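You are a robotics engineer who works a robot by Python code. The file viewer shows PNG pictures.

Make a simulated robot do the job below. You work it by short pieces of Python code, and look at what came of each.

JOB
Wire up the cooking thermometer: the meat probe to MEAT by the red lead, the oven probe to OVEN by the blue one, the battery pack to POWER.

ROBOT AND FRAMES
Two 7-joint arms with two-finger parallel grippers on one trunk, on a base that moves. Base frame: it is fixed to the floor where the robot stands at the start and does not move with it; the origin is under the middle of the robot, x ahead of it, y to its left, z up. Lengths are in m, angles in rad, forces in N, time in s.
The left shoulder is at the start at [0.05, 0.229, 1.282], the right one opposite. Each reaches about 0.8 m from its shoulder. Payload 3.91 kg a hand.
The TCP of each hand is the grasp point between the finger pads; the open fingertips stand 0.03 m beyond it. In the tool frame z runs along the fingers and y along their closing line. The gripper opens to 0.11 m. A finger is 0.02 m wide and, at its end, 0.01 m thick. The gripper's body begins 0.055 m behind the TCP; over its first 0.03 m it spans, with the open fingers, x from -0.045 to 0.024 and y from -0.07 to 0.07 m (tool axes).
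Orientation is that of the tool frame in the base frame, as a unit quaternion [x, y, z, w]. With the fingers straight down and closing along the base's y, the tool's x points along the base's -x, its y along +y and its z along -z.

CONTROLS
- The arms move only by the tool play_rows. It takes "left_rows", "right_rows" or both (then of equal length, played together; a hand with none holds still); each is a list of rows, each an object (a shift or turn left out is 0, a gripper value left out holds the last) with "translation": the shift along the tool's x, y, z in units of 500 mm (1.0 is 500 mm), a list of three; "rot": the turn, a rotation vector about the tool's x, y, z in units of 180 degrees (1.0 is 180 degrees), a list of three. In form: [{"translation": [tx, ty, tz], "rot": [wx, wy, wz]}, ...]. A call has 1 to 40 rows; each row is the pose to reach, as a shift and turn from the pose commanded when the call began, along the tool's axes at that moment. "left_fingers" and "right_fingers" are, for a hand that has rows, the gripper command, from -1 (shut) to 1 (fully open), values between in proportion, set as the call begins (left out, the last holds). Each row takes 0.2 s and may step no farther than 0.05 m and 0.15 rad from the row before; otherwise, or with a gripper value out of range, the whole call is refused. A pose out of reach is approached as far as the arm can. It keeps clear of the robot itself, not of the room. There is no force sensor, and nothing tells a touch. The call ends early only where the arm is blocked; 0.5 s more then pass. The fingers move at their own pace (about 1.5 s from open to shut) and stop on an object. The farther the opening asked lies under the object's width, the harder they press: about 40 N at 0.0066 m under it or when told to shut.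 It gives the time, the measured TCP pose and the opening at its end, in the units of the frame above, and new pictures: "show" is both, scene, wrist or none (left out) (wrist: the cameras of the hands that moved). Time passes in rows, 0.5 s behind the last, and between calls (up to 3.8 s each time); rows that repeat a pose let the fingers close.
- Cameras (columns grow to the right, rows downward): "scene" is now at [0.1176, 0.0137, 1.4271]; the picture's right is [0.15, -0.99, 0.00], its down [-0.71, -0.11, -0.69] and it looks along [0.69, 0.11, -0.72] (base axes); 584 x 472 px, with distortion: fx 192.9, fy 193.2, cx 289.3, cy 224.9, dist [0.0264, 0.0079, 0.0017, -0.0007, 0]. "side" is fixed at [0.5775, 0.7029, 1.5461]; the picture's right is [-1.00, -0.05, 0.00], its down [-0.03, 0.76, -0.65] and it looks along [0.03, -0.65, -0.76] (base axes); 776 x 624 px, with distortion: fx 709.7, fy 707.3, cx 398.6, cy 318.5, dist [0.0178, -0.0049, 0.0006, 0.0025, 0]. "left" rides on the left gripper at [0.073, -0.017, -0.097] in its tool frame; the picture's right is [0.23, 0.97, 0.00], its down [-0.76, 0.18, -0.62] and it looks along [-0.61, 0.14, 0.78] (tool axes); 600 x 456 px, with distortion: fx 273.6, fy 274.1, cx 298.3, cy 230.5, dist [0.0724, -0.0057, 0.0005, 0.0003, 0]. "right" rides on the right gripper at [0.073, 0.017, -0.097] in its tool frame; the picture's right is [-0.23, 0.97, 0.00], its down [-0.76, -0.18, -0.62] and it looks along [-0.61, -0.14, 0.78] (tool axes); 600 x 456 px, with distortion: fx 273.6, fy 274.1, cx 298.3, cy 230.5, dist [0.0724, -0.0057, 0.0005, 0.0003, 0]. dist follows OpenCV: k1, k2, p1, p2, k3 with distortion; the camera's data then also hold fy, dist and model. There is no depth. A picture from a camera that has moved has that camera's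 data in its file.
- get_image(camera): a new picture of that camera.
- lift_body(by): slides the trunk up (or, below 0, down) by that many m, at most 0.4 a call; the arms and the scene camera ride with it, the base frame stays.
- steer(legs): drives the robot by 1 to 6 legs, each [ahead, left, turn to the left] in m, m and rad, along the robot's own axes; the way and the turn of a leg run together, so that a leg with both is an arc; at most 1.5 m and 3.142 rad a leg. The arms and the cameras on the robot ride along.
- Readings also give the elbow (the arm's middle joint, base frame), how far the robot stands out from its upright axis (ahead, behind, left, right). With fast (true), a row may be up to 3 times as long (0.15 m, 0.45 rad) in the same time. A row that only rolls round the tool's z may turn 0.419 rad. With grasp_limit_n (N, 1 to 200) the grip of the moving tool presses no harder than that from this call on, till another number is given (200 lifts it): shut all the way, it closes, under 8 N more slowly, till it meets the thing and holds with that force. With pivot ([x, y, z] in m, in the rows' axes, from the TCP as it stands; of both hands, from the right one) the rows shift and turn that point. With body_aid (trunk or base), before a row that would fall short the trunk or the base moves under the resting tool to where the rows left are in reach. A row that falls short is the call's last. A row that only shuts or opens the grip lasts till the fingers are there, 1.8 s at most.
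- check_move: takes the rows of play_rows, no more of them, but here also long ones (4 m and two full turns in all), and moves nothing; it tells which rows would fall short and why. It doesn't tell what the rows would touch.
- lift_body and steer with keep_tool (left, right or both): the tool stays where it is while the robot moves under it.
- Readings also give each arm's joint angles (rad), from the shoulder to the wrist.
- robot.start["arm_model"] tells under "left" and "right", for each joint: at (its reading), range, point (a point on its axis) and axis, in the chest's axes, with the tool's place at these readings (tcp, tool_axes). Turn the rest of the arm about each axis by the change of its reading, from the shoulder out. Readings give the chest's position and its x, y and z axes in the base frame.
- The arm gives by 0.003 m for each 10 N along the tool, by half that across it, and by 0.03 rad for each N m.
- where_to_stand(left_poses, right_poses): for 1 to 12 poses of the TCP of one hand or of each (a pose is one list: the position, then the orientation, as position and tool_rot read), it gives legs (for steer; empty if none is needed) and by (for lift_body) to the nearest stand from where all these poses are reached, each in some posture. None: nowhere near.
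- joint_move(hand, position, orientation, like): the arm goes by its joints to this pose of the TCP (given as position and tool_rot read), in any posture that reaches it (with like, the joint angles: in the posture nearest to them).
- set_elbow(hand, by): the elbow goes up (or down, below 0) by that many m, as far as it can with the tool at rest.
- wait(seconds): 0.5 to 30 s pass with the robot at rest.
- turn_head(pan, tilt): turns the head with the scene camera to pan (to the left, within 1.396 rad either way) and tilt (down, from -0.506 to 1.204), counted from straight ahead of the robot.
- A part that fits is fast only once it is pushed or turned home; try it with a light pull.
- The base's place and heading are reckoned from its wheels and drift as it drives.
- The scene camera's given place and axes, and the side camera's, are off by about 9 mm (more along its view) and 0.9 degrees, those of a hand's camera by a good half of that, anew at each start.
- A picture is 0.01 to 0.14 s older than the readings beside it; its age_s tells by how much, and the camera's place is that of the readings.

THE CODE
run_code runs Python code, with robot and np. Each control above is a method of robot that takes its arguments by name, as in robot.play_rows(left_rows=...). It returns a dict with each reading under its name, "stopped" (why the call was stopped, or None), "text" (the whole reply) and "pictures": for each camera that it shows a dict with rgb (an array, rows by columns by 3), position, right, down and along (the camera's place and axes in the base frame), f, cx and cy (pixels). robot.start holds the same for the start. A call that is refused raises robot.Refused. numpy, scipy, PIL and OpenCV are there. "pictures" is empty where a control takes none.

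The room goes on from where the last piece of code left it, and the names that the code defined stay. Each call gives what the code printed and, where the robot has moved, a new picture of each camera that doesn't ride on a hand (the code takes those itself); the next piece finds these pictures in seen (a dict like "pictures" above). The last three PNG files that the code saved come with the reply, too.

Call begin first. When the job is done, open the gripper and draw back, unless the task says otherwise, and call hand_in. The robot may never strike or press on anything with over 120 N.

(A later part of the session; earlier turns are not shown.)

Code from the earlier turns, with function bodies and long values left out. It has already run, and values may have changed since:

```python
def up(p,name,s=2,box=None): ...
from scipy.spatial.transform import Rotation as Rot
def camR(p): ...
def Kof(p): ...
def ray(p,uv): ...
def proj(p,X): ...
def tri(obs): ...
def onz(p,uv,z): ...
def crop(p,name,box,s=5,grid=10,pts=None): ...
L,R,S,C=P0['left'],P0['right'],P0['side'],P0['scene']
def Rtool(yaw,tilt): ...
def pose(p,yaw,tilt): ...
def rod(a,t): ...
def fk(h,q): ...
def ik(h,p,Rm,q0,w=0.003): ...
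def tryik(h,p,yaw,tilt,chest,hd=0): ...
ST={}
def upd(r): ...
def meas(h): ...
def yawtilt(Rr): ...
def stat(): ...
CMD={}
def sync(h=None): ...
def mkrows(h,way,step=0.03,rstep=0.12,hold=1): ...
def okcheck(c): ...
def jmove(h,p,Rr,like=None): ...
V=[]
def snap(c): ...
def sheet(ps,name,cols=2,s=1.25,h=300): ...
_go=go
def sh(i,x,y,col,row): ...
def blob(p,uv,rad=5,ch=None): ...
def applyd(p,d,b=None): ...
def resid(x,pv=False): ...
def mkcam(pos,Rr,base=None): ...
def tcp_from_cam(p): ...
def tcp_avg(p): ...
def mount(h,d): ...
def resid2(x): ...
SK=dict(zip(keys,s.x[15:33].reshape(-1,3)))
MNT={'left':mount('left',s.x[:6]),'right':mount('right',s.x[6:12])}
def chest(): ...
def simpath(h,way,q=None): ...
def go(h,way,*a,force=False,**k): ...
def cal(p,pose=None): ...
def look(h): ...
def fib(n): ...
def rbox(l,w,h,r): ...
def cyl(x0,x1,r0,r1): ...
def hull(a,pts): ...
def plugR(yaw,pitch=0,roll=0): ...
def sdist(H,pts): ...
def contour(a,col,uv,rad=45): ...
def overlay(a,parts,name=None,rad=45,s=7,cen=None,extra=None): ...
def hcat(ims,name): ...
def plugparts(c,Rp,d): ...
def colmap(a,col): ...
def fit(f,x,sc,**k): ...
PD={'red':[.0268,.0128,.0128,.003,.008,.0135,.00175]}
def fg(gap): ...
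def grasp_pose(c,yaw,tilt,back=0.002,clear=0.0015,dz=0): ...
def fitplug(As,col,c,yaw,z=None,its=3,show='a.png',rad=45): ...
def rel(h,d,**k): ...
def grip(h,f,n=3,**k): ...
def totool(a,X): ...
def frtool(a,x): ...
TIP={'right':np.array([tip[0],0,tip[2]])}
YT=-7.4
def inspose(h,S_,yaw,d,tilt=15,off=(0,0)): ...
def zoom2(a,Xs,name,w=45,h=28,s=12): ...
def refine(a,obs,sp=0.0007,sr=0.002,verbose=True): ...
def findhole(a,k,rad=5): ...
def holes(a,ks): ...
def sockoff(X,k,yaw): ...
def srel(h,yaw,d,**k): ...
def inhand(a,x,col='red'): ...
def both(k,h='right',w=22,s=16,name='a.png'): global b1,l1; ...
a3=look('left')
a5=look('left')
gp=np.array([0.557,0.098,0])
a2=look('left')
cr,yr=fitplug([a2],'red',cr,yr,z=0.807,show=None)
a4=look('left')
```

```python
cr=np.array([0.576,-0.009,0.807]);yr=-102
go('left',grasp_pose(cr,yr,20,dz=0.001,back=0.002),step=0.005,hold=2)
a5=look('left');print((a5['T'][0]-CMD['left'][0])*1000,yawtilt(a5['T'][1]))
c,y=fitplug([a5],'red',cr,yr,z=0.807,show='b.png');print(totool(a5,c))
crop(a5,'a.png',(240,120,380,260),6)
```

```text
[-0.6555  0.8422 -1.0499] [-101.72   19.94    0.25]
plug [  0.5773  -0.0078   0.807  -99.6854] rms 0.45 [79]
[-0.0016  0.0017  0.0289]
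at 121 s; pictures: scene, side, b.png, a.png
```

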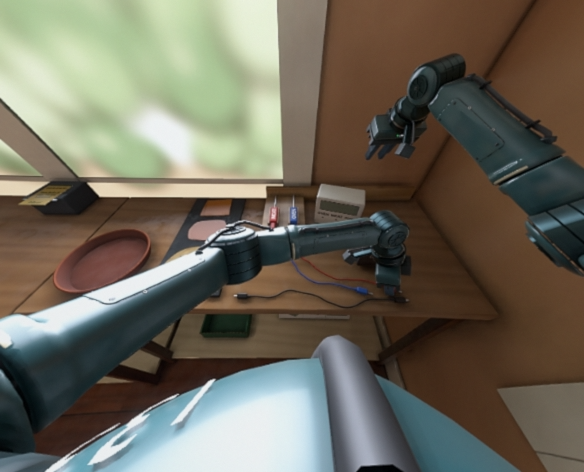

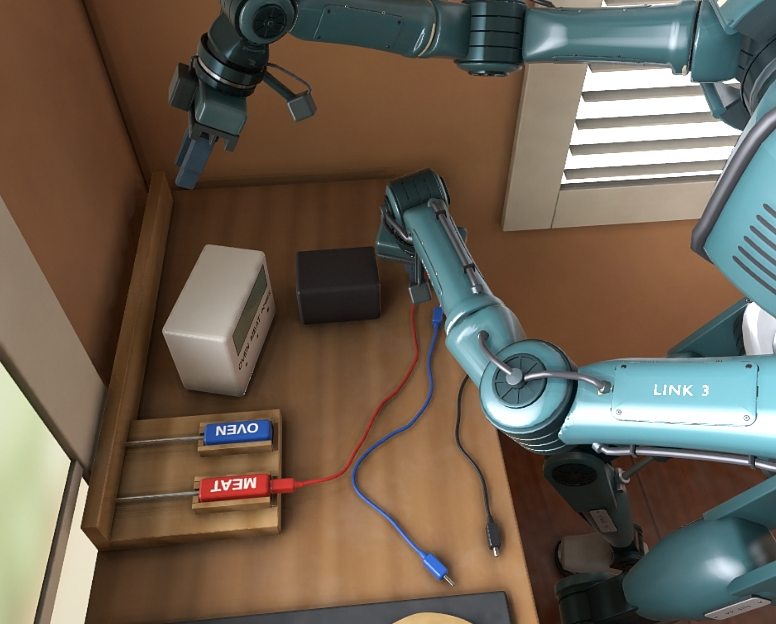

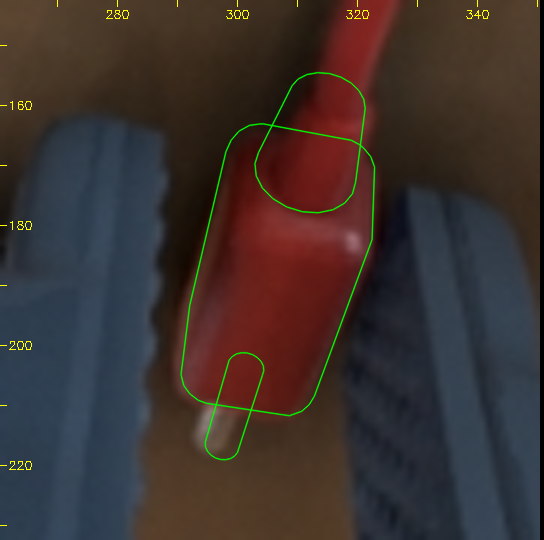

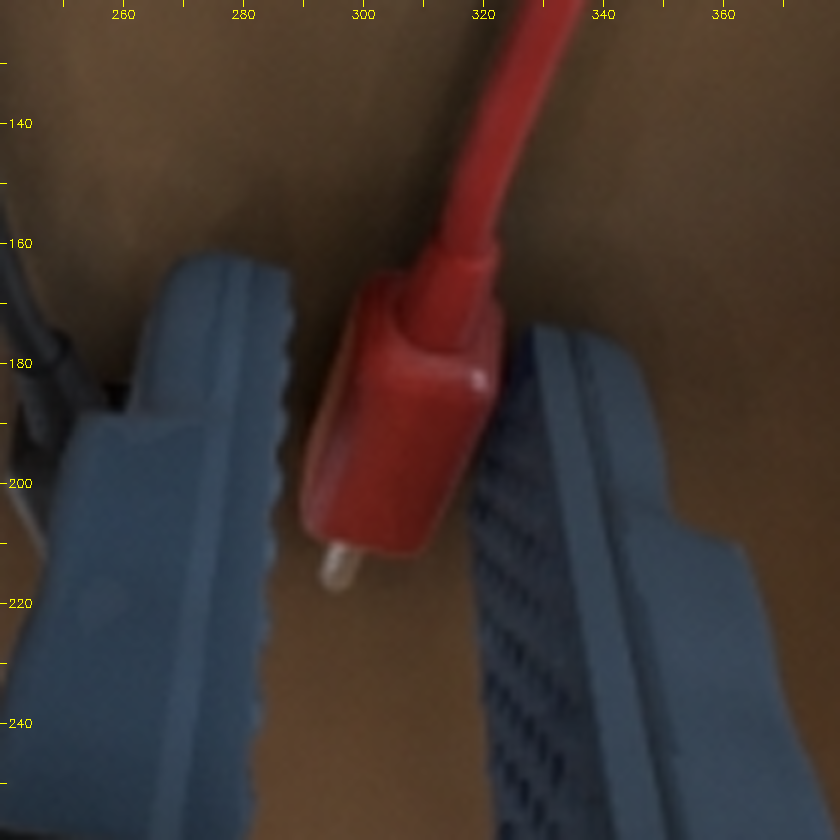

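```python
rel('left',CMD['left'][1].apply([0,0.001,0]),hold=1)
print(grip('left',-1));g0=look('left')
rel('left',[0,0.005,0.04],step=0.015,hold=2);g1=look('left');print(ST['left_finger_gap'])
hcat([crop(g0,None,(265,140,345,235),8),crop(g1,None,(265,140,345,235),8)],'a.png')
cc=totool(g0,c);cc[1]=0;TIP['left']=cc+Rtool(0,20).inv().apply([0.027,0,0]);print(TIP['left'],proj(g0,frtool(g0,TIP['left'])))
way=[((0.59,0.14,0.875),Rtool(-65,20)),inspose('left',SK['M'],YT,-0.08,20,(0,0.005)),inspose('left',SK['M'],YT,-0.03,20)]
go('left',way,step=0.015,rstep=0.1,hold=3);stat()
l1=look('left');up(l1,'l.png')
```

```text
0.0116
0.0116
[-0.0273  0.      0.0392] [293.1604 215.3263]
left [0.7212 0.1455 0.8628] [-7.35 20.19 -0.09] gap 0.0116 q [1.059, -0.033, -1.204, 1.121, 0.668, -1.433, 0.908] elb [0.4876, 0.4051, 1.03]
right [0.8431 0.061  1.0612] [14.77 30.04  0.08] gap 0.0253 q [1.356, 0.325, -0.93, 1.091, 0.923, -1.461, 0.325] elb [0.5136, -0.1111, 1.1219]
t 129.5 base [0.1635, 0.2029, 0.001] chest [0.1641, 0.2013, 1.1728] out [0.706, 0.295, 0.295, 0.387]
at 130 s; pictures: scene, side, a.png, l.png
```

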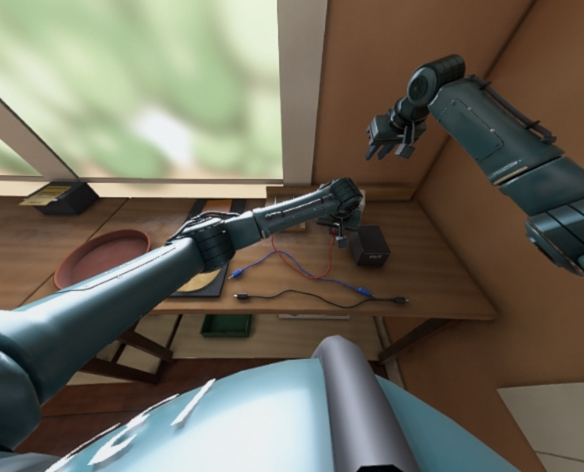

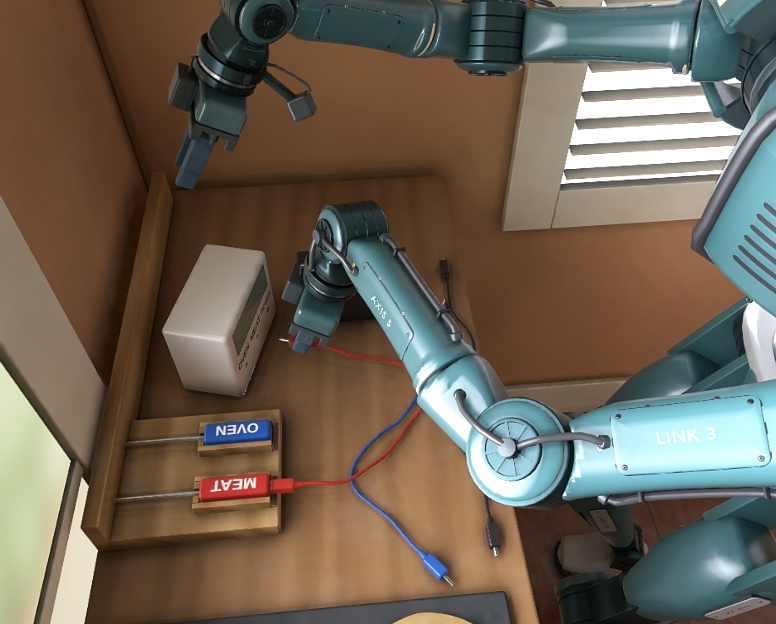

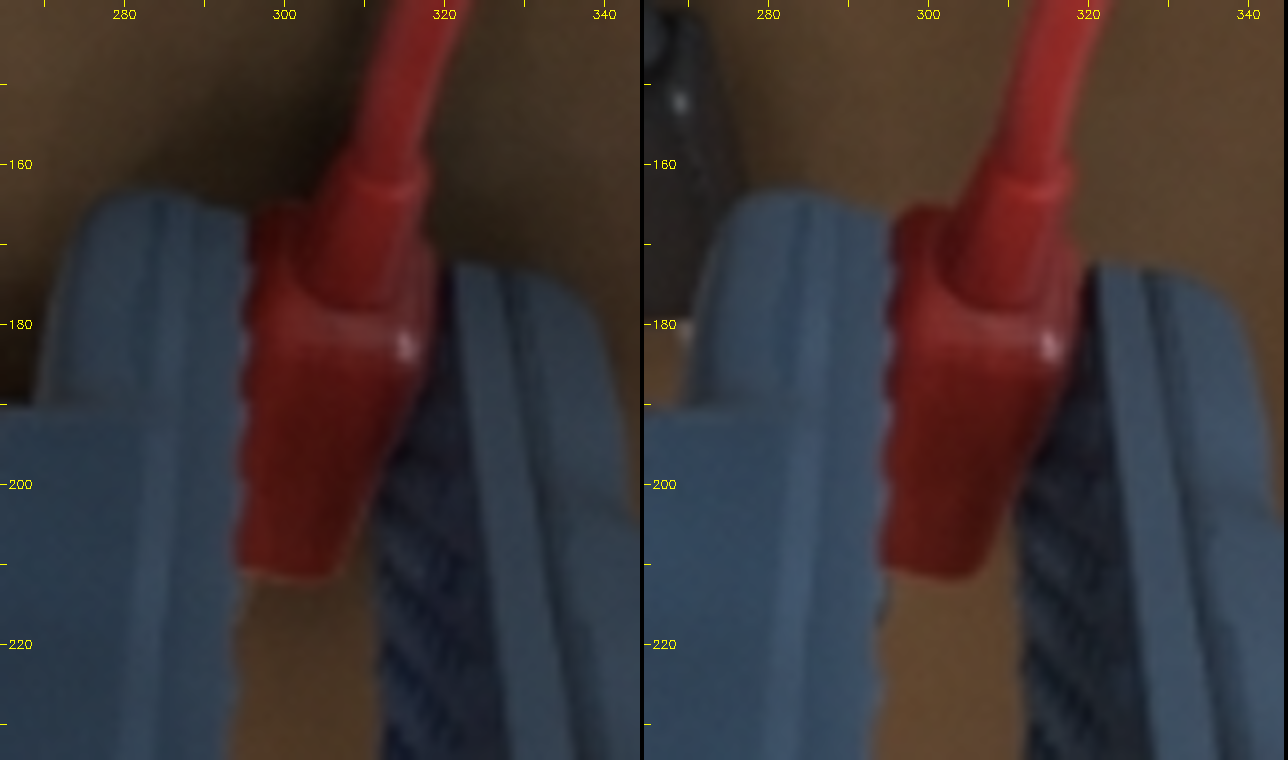

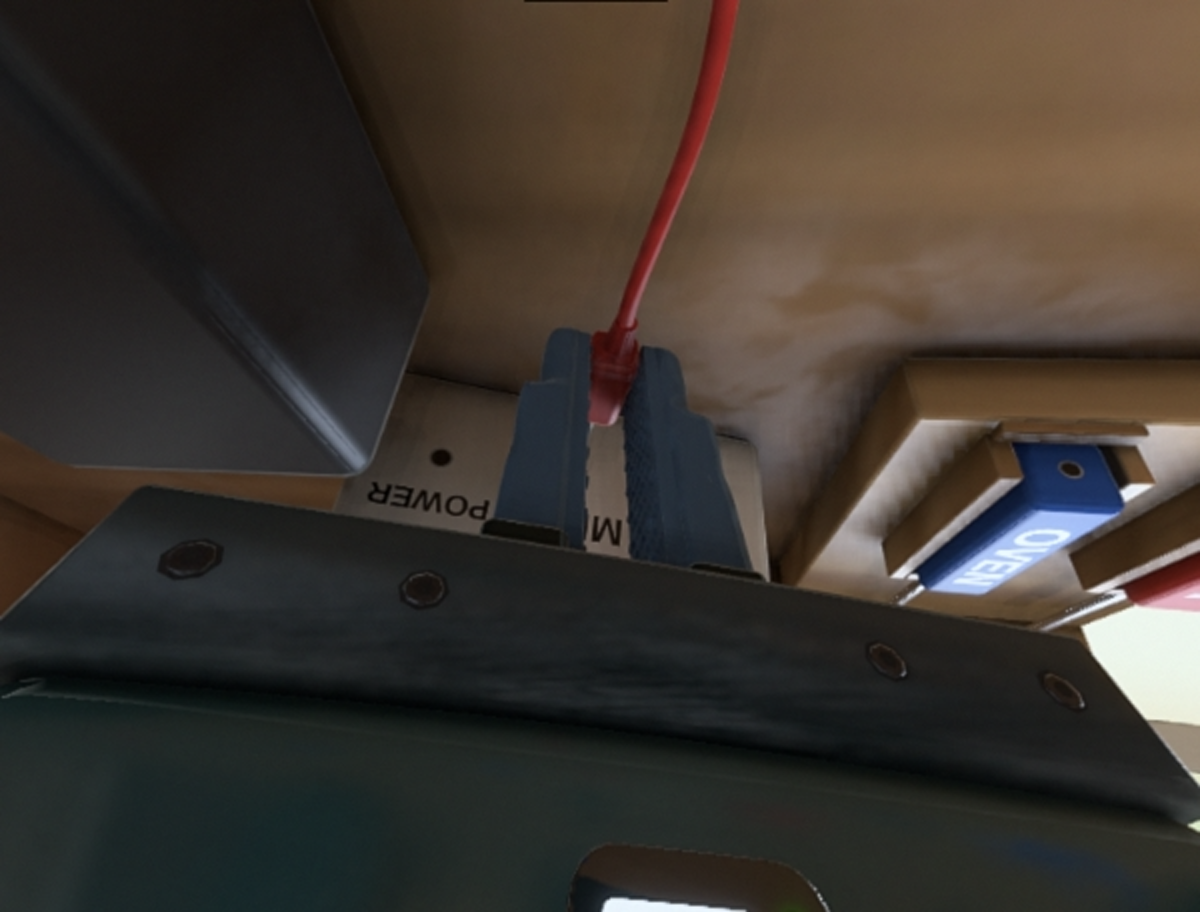

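```python
print(tri([(L,(466,77)),(C,(163,324))]),tri([(L,(173,50)),(C,(339,324))]))
V0=cal(V[1]);V2=cal(V[2]);V3=cal(V[3]);V7=cal(V[7])
print('top FR',tri([(V0,(248,145)),(V2,(231,256))]),'top FL',tri([(V0,(407,148)),(V2,(391,250))]))
for z in(0.895,0.90,0.905):print(z,[onz(V0,uv,z) for uv in[(248,145),(407,148),(249,192),(372,191)]])
for chs in [(0.164,0.202,1.172),(0.214,0.23,1.172),(0.224,0.24,1.15)]:
    chs=np.array(chs);print(chs)
    for n,h,p,yaw,t in [('hold50','right',(0.82,0.085,0.89),82.6,50),('hold35','right',(0.82,0.10,0.895),82.6,35),('look','right',(0.785,0.0,0.915),70,35),('M','left',(0.765,0.14,0.863),-7.4,20),('P','left',(0.755,0.095,0.86),-7.4,33),('blkR','left',(0.546,-0.015,0.832),-83,30),('bluR','left',(0.556,0.085,0.832),-90,30),('bluL','right',(0.56,0.40,0.834),135,15),('blkL','right',(0.49,0.37,0.834),98,15),('po','right',(0.73,0.275,0.863),8,15),('bat','left',(0.62,0.03,0.863),8,15),('bat','right',(0.62,0.03,0.863),8,15)]:
        q,e,mg=tryik(h,p,yaw,t,chs);print('  ',n,h,round(e,3),round(mg,2),np.round(q,2),fk(h,q)[2][3]+chs)
```

```text
(array([0.4026, 0.8583, 0.111 ]), [array([-0.6,  0.1]), array([-0.4,  0.1])]) (array([ 0.604 , -0.2489, -0.0534]), [array([-4.2,  3.5]), array([-2.2,  2.2])])
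top FR (array([0.7852, 0.0643, 0.9152]), [array([-0.4, -0.9]), array([0.4, 0.7])]) top FL (array([0.8   , 0.2076, 0.9191]), [array([0.3, 0.6]), array([-0.4, -0.6])])
0.895 [array([0.81  , 0.0629, 0.895 ]), array([0.8303, 0.2272, 0.895 ]), array([0.8935, 0.0544, 0.895 ]), array([0.9148, 0.2162, 0.895 ])]
0.9 [array([0.8041, 0.0633, 0.9   ]), array([0.8238, 0.223 , 0.9   ]), array([0.8852, 0.0551, 0.9   ]), array([0.906 , 0.2123, 0.9   ])]
0.905 [array([0.7982, 0.0637, 0.905 ]), array([0.8173, 0.2188, 0.905 ]), array([0.877 , 0.0557, 0.905 ]), array([0.8971, 0.2084, 0.905 ])]
[0.164 0.202 1.172]
   hold50 right 0.0 0.25 [ 1.19  0.14 -0.67  0.29  1.56 -1.34 -1.58] [ 0.5068 -0.0584  1.0732]
   hold35 right 0.0 0.39 [ 1.25  0.15 -0.99  0.43  1.56 -1.31 -1.33] [ 0.5111 -0.0554  1.0861]
   look right 0.0 0.65 [ 1.02  0.52 -0.76  1.05  1.4  -1.36 -0.96] [ 0.4562 -0.1687  1.0388]
   M left 0.0 0.28 [ 1.26 -0.12 -1.47  0.8   0.99 -1.22  0.85] [0.5056 0.3737 1.0818]
   P left 0.0 0.24 [ 1.18 -0.16 -1.47  0.91  0.66 -1.15  1.08] [0.4948 0.3613 1.0591]
   blkR left 0.0 0.24 [ 0.82 -0.16 -1.26  1.32  0.82 -1.2  -0.17] [0.4386 0.363  0.9686]
   bluR left 0.0 0.49 [ 0.68  0.08 -1.06  1.57  0.87 -1.35 -0.45] [0.4163 0.4395 0.9365]
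   bluL right 0.0 0.08 [ 1.17 -0.33 -1.55  0.89  1.43 -1.34 -1.17] [0.479  0.0911 1.0612]
   blkL right 0.0 0.31 [ 1.11 -0.09 -1.61  1.5   1.14 -1.28 -0.11] [0.4883 0.0212 1.0346]
   po right 0.0 0.29 [ 1.28 -0.11 -1.52  0.9   1.08 -1.29  0.91] [0.5077 0.0258 1.0858]
   bat left 0.0 0.06 [ 1.26 -0.34 -1.6   0.98  1.02 -1.45  1.51] [0.4854 0.3089 1.0829]
   bat right 0.0 0.3 [ 0.59  0.58 -0.74  1.92  0.68 -1.71  0.69] [ 0.3742 -0.1865  0.959 ]
[0.214 0.23  1.172]
   hold50 right 0.0 0.73 [ 0.97  0.45 -0.82  0.92  1.71 -1.28 -1.31] [ 0.5074 -0.122   1.0233]
   hold35 right 0.0 0.65 [ 1.05  0.4  -0.88  0.99  1.45 -1.36 -1.09] [ 0.5223 -0.1069  1.0374]
   look right 0.0 0.61 [ 0.85  0.67 -0.65  1.33  1.4  -1.4  -0.89] [ 0.4625 -0.1818  1.0181]
   M left 0.0 0.31 [ 1.26 -0.1  -1.53  1.02  0.96 -1.29  1.06] [0.5559 0.4094 1.0781]
   P left 0.0 0.23 [ 1.16 -0.17 -1.51  1.07  0.61 -1.26  1.23] [0.5408 0.3856 1.0518]
   blkR left 0.0 0.16 [ 0.7  -0.24 -1.27  1.37  0.66 -1.26 -0.09] [0.4606 0.3671 0.9498]
   bluR left 0.0 0.41 [ 0.56  0.01 -1.07  1.66  0.71 -1.42 -0.37] [0.4372 0.4439 0.9146]
   bluL right 0.0 0.24 [ 1.16 -0.16 -1.6   1.26  1.38 -1.33 -0.94] [0.5407 0.0712 1.0497]
   blkL right 0.0 0.4 [ 1.01 -0.   -1.59  1.73  1.01 -1.38  0.01] [0.5258 0.0222 1.0062]
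   po right 0.0 0.49 [ 1.3   0.08 -1.59  1.29  1.08 -1.33  1.13] [ 0.5627 -0.0052  1.0871]
   bat left 0.002 0.0 [ 1.18 -0.4  -1.57  1.05  0.93 -1.54  1.61] [0.521  0.3195 1.0673]
   bat right 0.0 0.21 [ 0.34  0.6  -0.53  2.12  0.61 -1.8   0.61] [ 0.368  -0.1666  0.9321]
[0.224 0.24  1.15 ]
   hold50 right 0.0 0.72 [ 0.98  0.53 -0.83  1.04  1.75 -1.29 -1.24] [ 0.5096 -0.1325  1.0073]
   hold35 right 0.0 0.6 [ 1.03  0.45 -0.83  1.1   1.44 -1.41 -1.04] [ 0.5258 -0.1116  1.0158]
   look right 0.0 0.59 [ 0.86  0.73 -0.65  1.39  1.44 -1.42 -0.85] [ 0.4662 -0.1862  1.0063]
   M left 0.0 0.3 [ 1.31 -0.1  -1.56  1.07  1.01 -1.32  1.11] [0.5703 0.4176 1.0723]
   P left 0.0 0.22 [ 1.21 -0.19 -1.54  1.11  0.66 -1.31  1.27] [0.5561 0.3919 1.0455]
   blkR left 0.0 0.15 [ 0.81 -0.25 -1.35  1.4   0.74 -1.26  0.02] [0.49   0.3728 0.9486]
   bluR left 0.0 0.45 [ 0.76  0.05 -1.26  1.7   0.85 -1.33 -0.17] [0.4921 0.466  0.9289]
   bluL right 0.0 0.28 [ 1.22 -0.12 -1.61  1.38  1.43 -1.33 -0.87] [0.5602 0.0676 1.0436]
   blkL right 0.0 0.42 [ 1.13  0.02 -1.65  1.83  1.1  -1.34  0.12] [0.5544 0.0261 1.0173]
   po right 0.0 0.51 [ 1.19  0.13 -1.4   1.4   0.95 -1.5   1.09] [ 0.5635 -0.0085  1.0392]
   bat left 0.021 0.0 [ 1.24 -0.4  -1.57  1.11  0.97 -1.57  1.66] [0.5361 0.3295 1.0587]
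   bat right 0.0 0.23 [ 0.42  0.74 -0.6   2.19  0.74 -1.78  0.72] [ 0.3865 -0.1894  0.941 ]
at 130 s; pictures: none, as the robot has not moved
```

```python
p,Rr=CMD['left'];go('left',(p+plugR(YT).apply([-0.01,0,0.0]),Rr))
r=upd(robot.steer(legs=[[0.04,0.025,0]],keep_tool='left'));upd(robot.wait(seconds=1));stat();sync()
l1=look('left');up(l1,'l.png')
for k in('P','po'):print(k,proj(l1,SK[k]),findhole(l1,k,7))
```

```text
left [0.7108 0.1497 0.8616] [-7.35 20.19 -0.09] gap 0.0116 q [1.019, -0.03, -1.26, 1.295, 0.642, -1.518, 1.056] elb [0.5222, 0.4306, 1.0177]
right [0.8838 0.0875 1.0614] [14.77 30.04  0.08] gap 0.0253 q [1.358, 0.325, -0.929, 1.091, 0.923, -1.463, 0.325] elb [0.5497, -0.083, 1.1205]
t 132.9 base [0.2103, 0.2284, 0.001] chest [0.2069, 0.2268, 1.1717] out [0.706, 0.295, 0.295, 0.387]
P [216.0052 235.4589] [217.8499 236.4245]
po [515.9431 242.3974] [516.7363 243.3852]
at 133 s; pictures: scene, side, l.png
```

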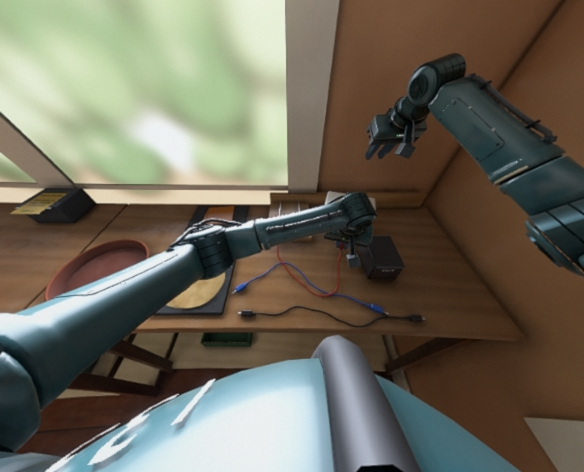

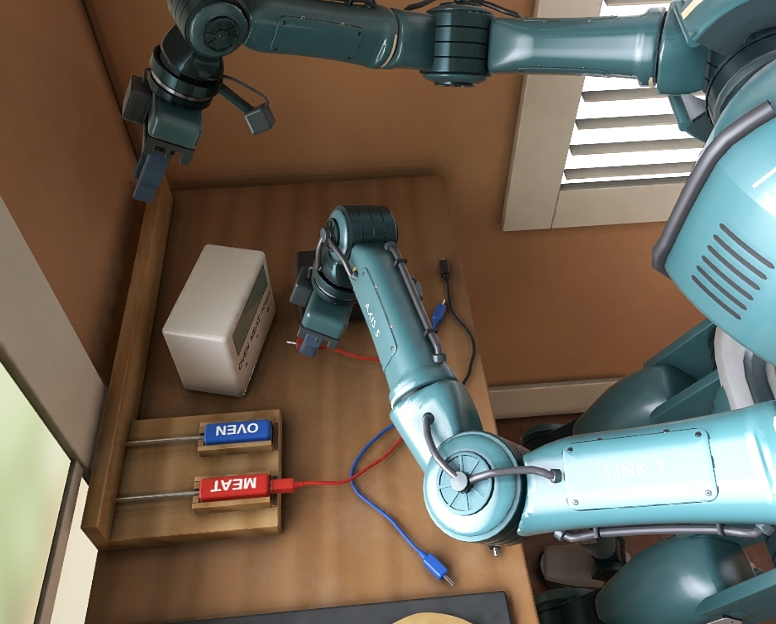

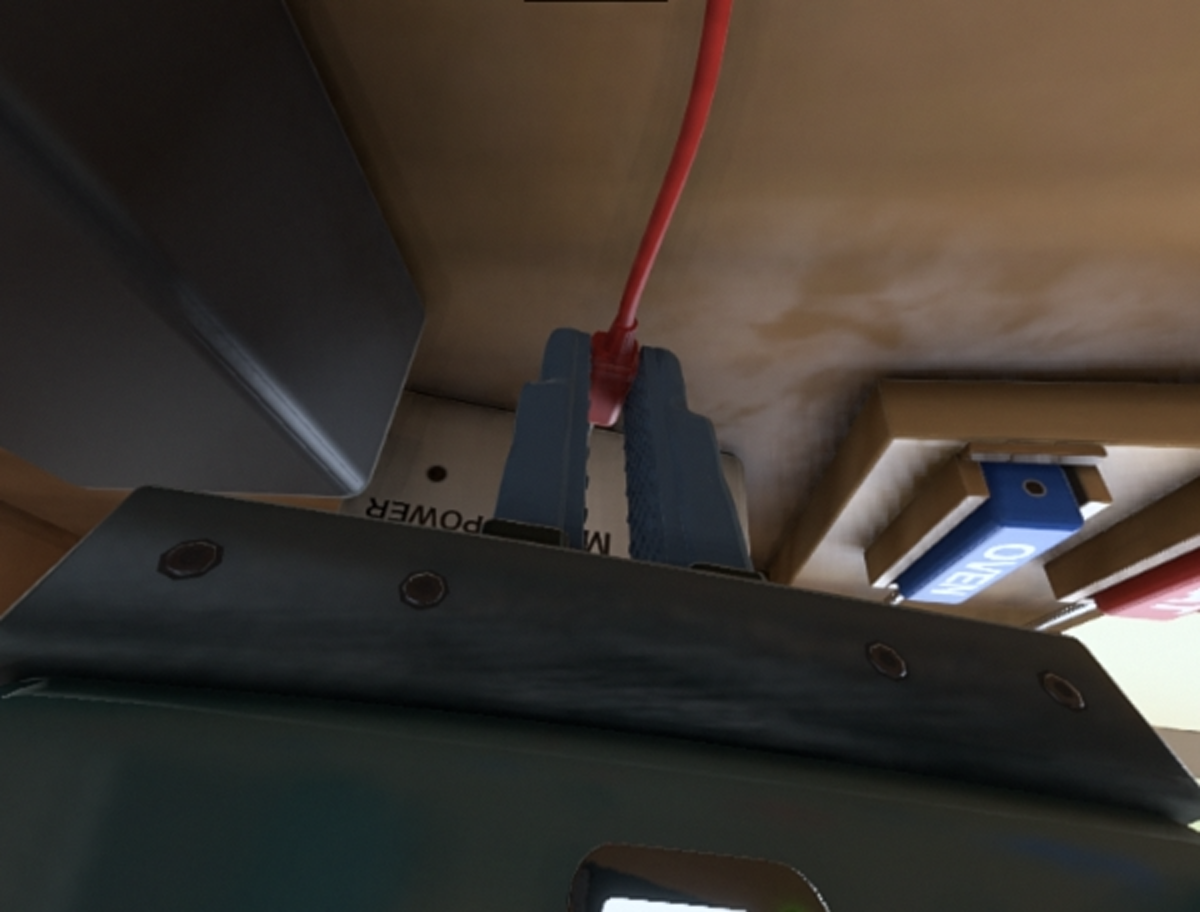

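```python
def wallmargin(E): return E[1]-0.075-(-0.274+0.14*(E[0]-0.46))
def go(h,way,*a,soft=False,minm=0.03,**k):
    if isinstance(way,tuple): way=[way]
    o=None
    if h=='right':
        o=simpath(h,way);m0=wallmargin(ST['right_elbow']);m=min(wallmargin(e[0]) for e in o)
        if m<min(minm,m0-0.004): print('elbow risk',m);raise RuntimeError('elbow')
    r=_go(h,way,*a,**k)
    if o and wallmargin(ST['right_elbow'])<0.07: print('wall margin pred %.3f got %.3f'%(wallmargin(o[-1][0]),wallmargin(ST['right_elbow'])))
    if r['stopped'] and not soft: stat(); raise RuntimeError('stopped')
    return r
upd(robot.set_elbow(hand='right',by=-0.07));stat()
way=[((0.82,0.02,1.02),Rtool(50,38)),((0.745,-0.005,0.93),Rtool(68,40))]
o=simpath('right',way)
for e in o[::4]+[o[-1]]:print(e[0],round(wallmargin(e[0]),3),np.round(e[2],2))
print(robot.check_move(right_rows=mkrows('right',way)[0])['text'])
```

```text
left [0.7108 0.1496 0.8617] [-7.35 20.08 -0.1 ] gap 0.0116 q [1.019, -0.03, -1.26, 1.295, 0.642, -1.52, 1.056] elb [0.5252, 0.4313, 1.0137]
right [0.8837 0.0874 1.0612] [14.77 30.04  0.08] gap 0.0253 q [1.162, 0.049, -0.311, 1.089, 0.351, -1.672, 0.045] elb [0.548, -0.0085, 1.0645]
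t 134.4 base [0.2103, 0.2284, 0.001] chest [0.2068, 0.2267, 1.1712] out [0.706, 0.295, 0.295, 0.296]
[ 0.546  -0.0157  1.057 ] 0.171 [ 1.13  0.07 -0.3   1.14  0.38 -1.68  0.01]
[ 0.5332 -0.0384  1.0328] 0.15 [ 1.04  0.14 -0.26  1.27  0.49 -1.69 -0.15]
[ 0.5197 -0.059   1.0146] 0.132 [ 0.97  0.2  -0.2   1.35  0.62 -1.7  -0.32]
[ 0.5063 -0.0776  1.0012] 0.115 [ 0.91  0.26 -0.15  1.39  0.75 -1.71 -0.49]
[ 0.4878 -0.0925  0.9833] 0.103 [ 0.82  0.31 -0.11  1.44  0.86 -1.73 -0.64]
[ 0.4626 -0.1041  0.9614] 0.094 [ 0.71  0.34 -0.07  1.5   0.94 -1.73 -0.76]
[ 0.437  -0.1145  0.944 ] 0.088 [ 0.6   0.38 -0.04  1.53  1.02 -1.74 -0.9 ]
[ 0.4307 -0.117   0.9403] 0.086 [ 0.57  0.38 -0.03  1.54  1.04 -1.74 -0.93]
every row is in reach
at 134 s; pictures: scene, side
```

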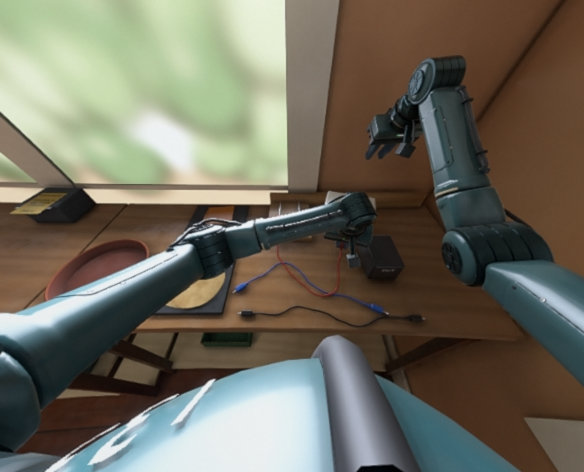

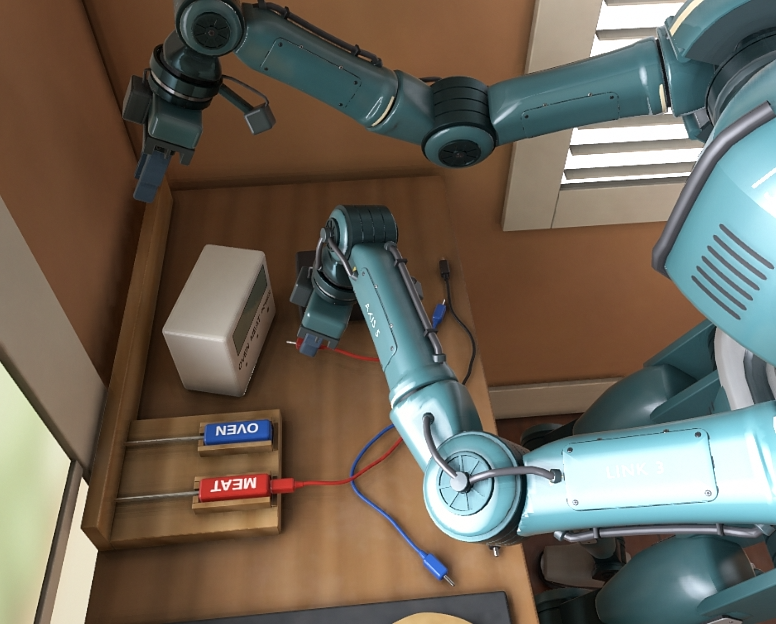

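```python
def rgo(p,Rr,seg=0.04,segr=0.3,keep=0.06,**k):
    p=np.array(p,float);p0,R0=CMD['right'];rv=(R0.inv()*Rr).as_rotvec()
    n=max(1,int(np.ceil(max(np.linalg.norm(p-p0)/seg,np.linalg.norm(rv)/segr))))
    for i in range(1,n+1):
        if wallmargin(ST['right_elbow'])<keep:
            upd(robot.set_elbow(hand='right',by=-0.04));print('elbow lowered',ST['right_elbow'],round(wallmargin(ST['right_elbow']),3))
        go('right',(p0+(p-p0)*i/n,R0*Rot.from_rotvec(rv*i/n)),**k)
    print('elbow',ST['right_elbow'],round(wallmargin(ST['right_elbow']),3))
rgo((0.82,0.02,1.02),Rtool(50,38),fingers=1);rgo((0.745,-0.005,0.93),Rtool(68,40))
go('left',inspose('left',SK['M'],YT,-0.015,20),step=0.008,hold=3);stat()
b1=look('right');l1=look('left');up(b1,'r.png')
Xt=frtool(l1,TIP['left']);zoom2(b1,[Xt,SK['M']],'a.png');print(proj(b1,[Xt,SK['M']]))
```

```text
elbow [0.4966, -0.0861, 0.9957] 0.108
elbow [0.4295, -0.1144, 0.9381] 0.089
left [0.7384 0.1456 0.8635] [-7.35 20.08 -0.1 ] gap 0.0116 q [1.052, -0.077, -1.239, 1.154, 0.656, -1.466, 0.984] elb [0.5272, 0.4148, 1.0257]
right [ 0.7449 -0.0049  0.9311] [68.24 39.94 -0.24] gap 0.1101 q [0.576, 0.379, -0.03, 1.531, 1.028, -1.738, -0.946] elb [0.4316, -0.1134, 0.9399]
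t 142.9 base [0.2103, 0.2284, 0.001] chest [0.205, 0.2274, 1.1727] out [0.609, 0.295, 0.295, 0.399]
[[334.8111 158.9423]
 [322.5477 161.4803]]
at 143 s; pictures: scene, side, r.png, a.png
```

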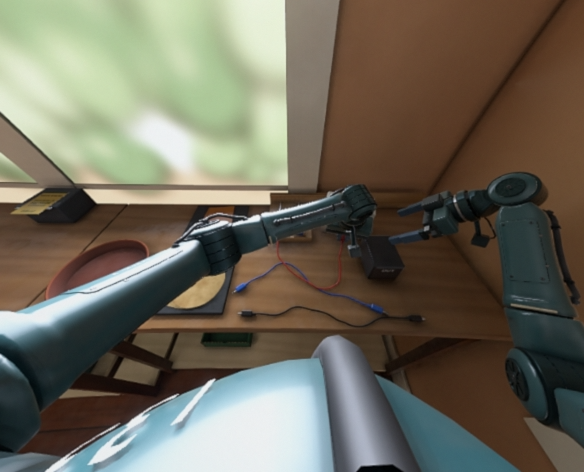

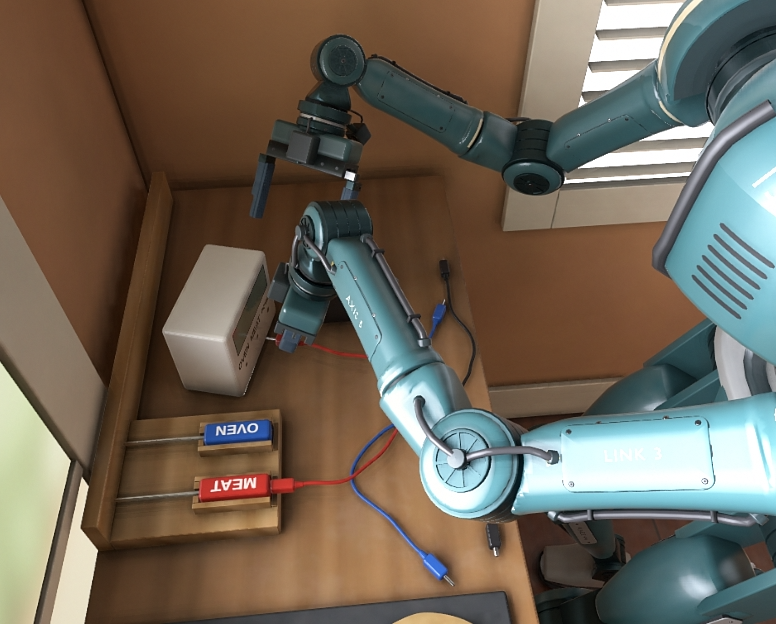

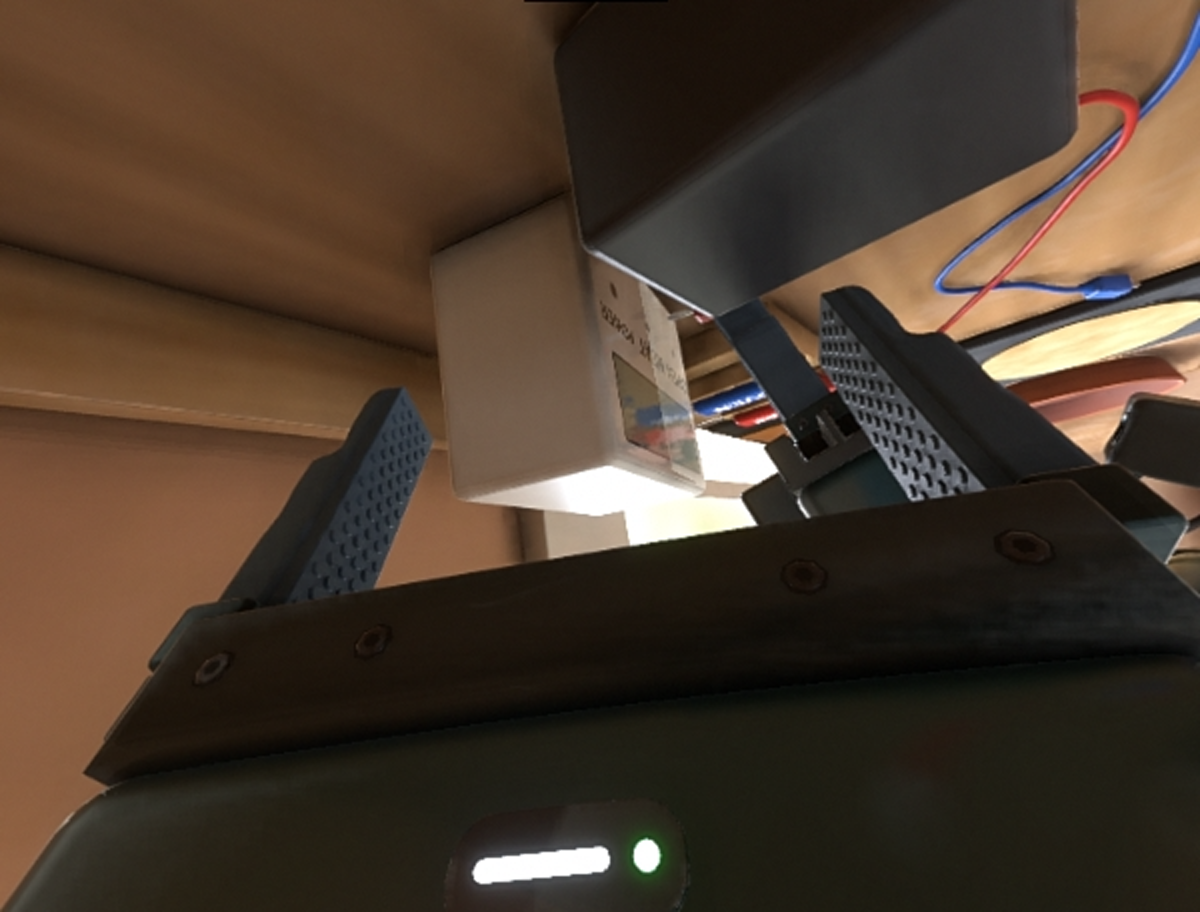

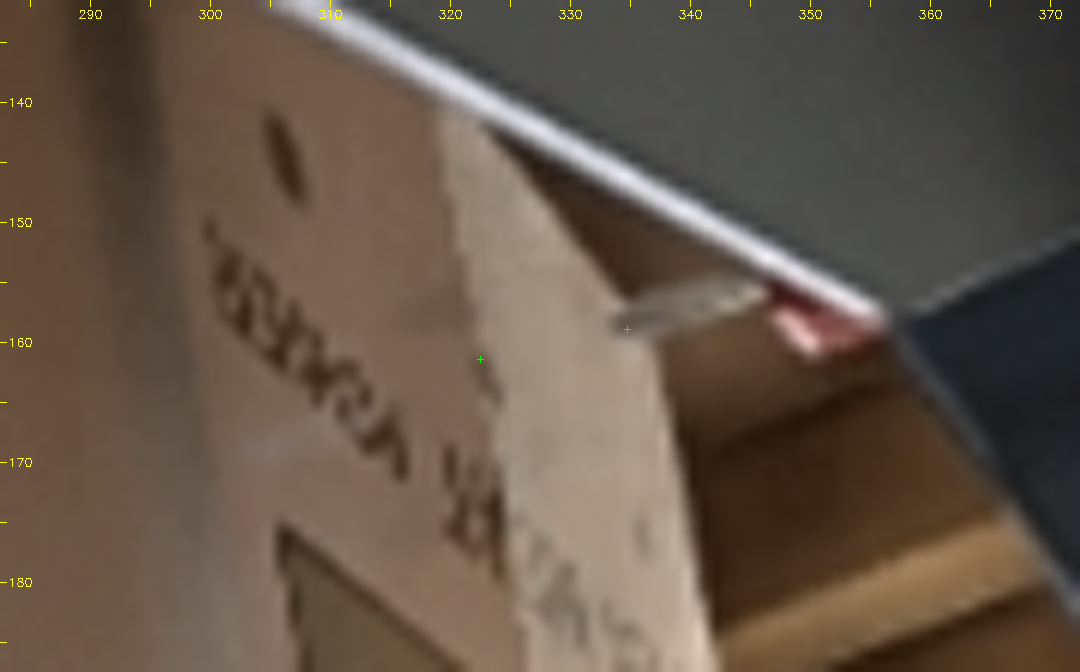

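```python
def fitinhand(h,own,col,tilt,c0,other=None,rect=None,zprior=None,ownT=None):
    # own: picture of the holding hand (clean background); other: list of (cam, hand pose, uv, along) point observations
    d=PD[col];Rin=Rtool(0,tilt).inv();camt=mkcam(*MNT[h],own)
    k=contour(own,col,proj(camt,c0)) if rect is None else rect
    x=np.r_[c0,0.]
    def parts(x): return plugparts(x[:3],Rin*plugR(0,x[3]),d)
    fe=(lambda k:k[:,0]>298.5-(k[:,1]-165)*0.04) if h=='left' else (lambda k:k[:,0]<309+(k[:,1]-165)*0.07)
    for it in range(3):
        pp=parts(x);sel=k[(np.abs(sdist(hull(camt,pp[0]),k))<[4,2,1.5][it])&(sdist(hull(camt,pp[1]),k)>2.5)&fe(k)]
        def f(x):
            o=[sdist(hull(camt,parts(x)[0]),sel)*0.4,[x[1]/0.0003*0.3,x[3]/1.0*0.3]]
            if zprior is not None:o.append([(Rin.inv().apply(x[:3]-c0)[2])/zprior*0.3])
            for cam,T_,uv,al in other or []:
                o.append(proj(cam,T_[0]+T_[1].apply(x[:3]+(Rin*plugR(0,x[3])).apply([al,0,0])))-uv)
            return np.concatenate(o)
        s=fit(f,x,[.001]*3+[1]);x=s.x
    print('inhand',x,'n',len(sel),'tail',np.round(s.fun[len(sel):],2))
    tip=x[:3]+(Rin*plugR(0,x[3])).apply([d[0]/2+d[5],0,0])
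    return tip,overlay(camt,parts(x),rad=40,s=8,extra=sel[::3])
br=refine(b1,[(SK['P'],(306.3,144.7),.25),(SK['M'],(323.2,163.4),.3),(SK['O'],(336,176.3),.4)])
lr=refine(l1,holes(l1,['P','po']))
t1,im1=fitinhand('left',g1,'red',20,cc,zprior=0.001)
t2,im2=fitinhand('left',g1,'red',20,cc,other=[(br,lr['T'],(333.3,158.7),0.0269)],zprior=0.002)
for t in(TIP['left'],t1,t2):print(t,sockoff(frtool(lr,t),'M',YT),proj(br,frtool(lr,t)))
hcat([im1,im2],'a.png');crop(l1,'b.png',(160,150,420,290),5,pts=proj(lr,[SK['P'],SK['M'],SK['O'],frtool(lr,t2)]))
```

```text
refine right [ 0.01 -0.79 -1.23 -1.42  0.37 -0.27] res [-0.07 -0.06 -0.02 -0.37  0.03  0.46]
refine left [-1.58 -1.23 -0.92 -0.16  0.65 -0.36] res [-0.07 -0.07  0.02 -0.02]
inhand [-0.0017 -0.0009  0.0291  0.0911] n 63 tail [-0.92  0.03  0.24]
inhand [-0.0039 -0.0003  0.0324  0.8999] n 63 tail [-0.29  0.27 -0.24  0.22 -0.32]
[-0.0273  0.      0.0392] [-14.1427   0.684   -0.1659] [336.1749 158.7083]
[-0.027  -0.0009  0.0382] [-14.7545  -0.2401   0.6931] [336.6242 158.942 ]
[-0.0293 -0.0003  0.0412] [-11.5605   0.3987  -1.3446] [333.5219 158.3821]
at 143 s; pictures: a.png, b.png
```

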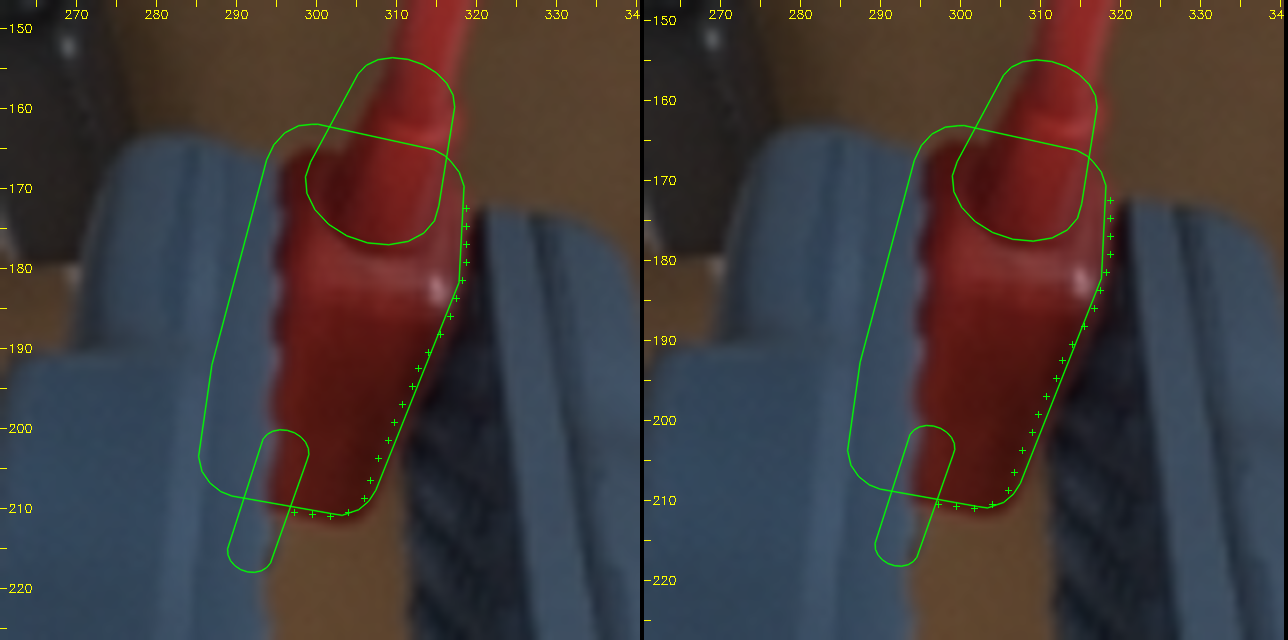

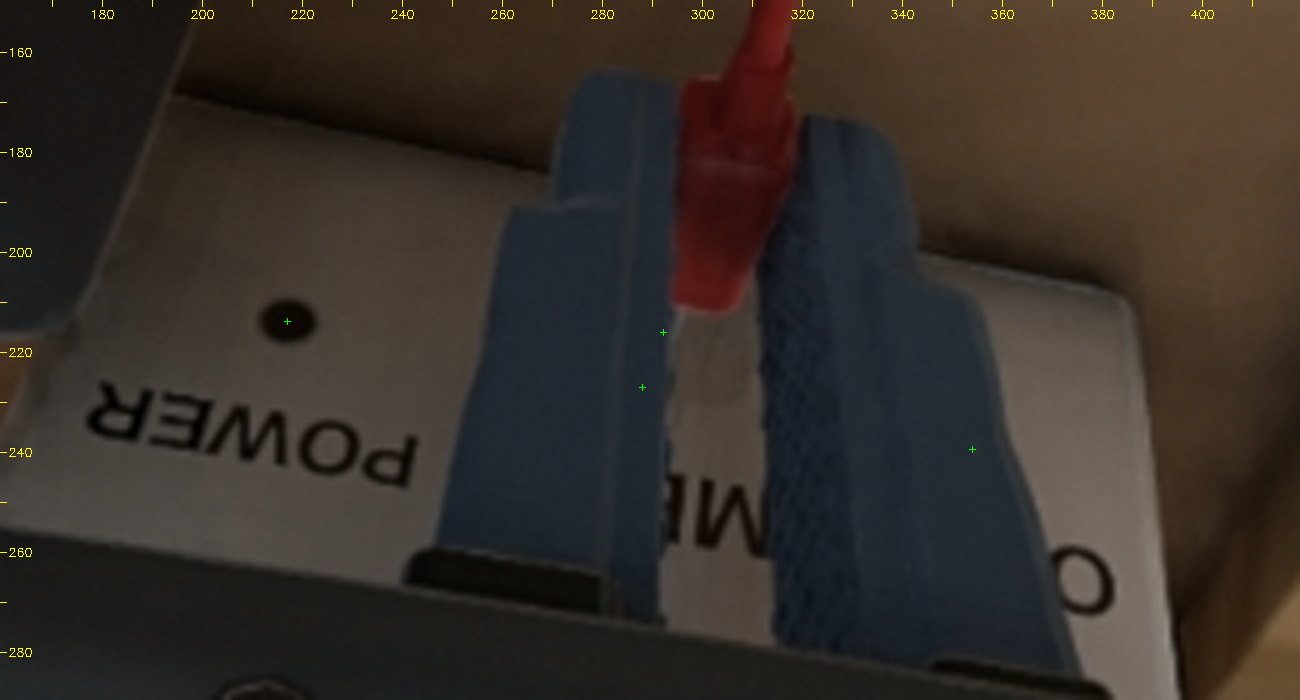

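```python
ZT=0.800;ZP=0.806
PD['red']=PD['blue']=[.0262,.0122,.0122,.0025,.008,.014,.00175]
camL=mkcam(*MNT['left']);camR_=mkcam(*MNT['right'])
TIP['left']=np.array([-0.0293,0,0.0411])
bte=TIP['left']-Rtool(0,20).inv().apply([0.048,0,0]);print('boot end px',proj(camL,bte))
srel('left',YT,[7.5,-0.6,1.2])
both('M','left');lr=refine(l1,holes(l1,['P']));print(sockoff(frtool(lr,TIP['left']),'M',YT))
hcat([crop(b1,None,(305,145,350,180),20,5),crop(snap('side'),None,(245,320,285,355),20,5)],'b.png')
```

```text
boot end px [311.4222 161.4033]
pred tip [-3.509   0.7208 -0.1908] hole px [290.3768 219.1704] [322.5983 161.5183]
refine left [-1.01 -1.43 -0.79  0.01  0.48 -0.88] res [-0.06 -0.07]
[-4.3367 -0.8616 -0.996 ]
at 144 s; pictures: scene, side, a.png, b.png
```

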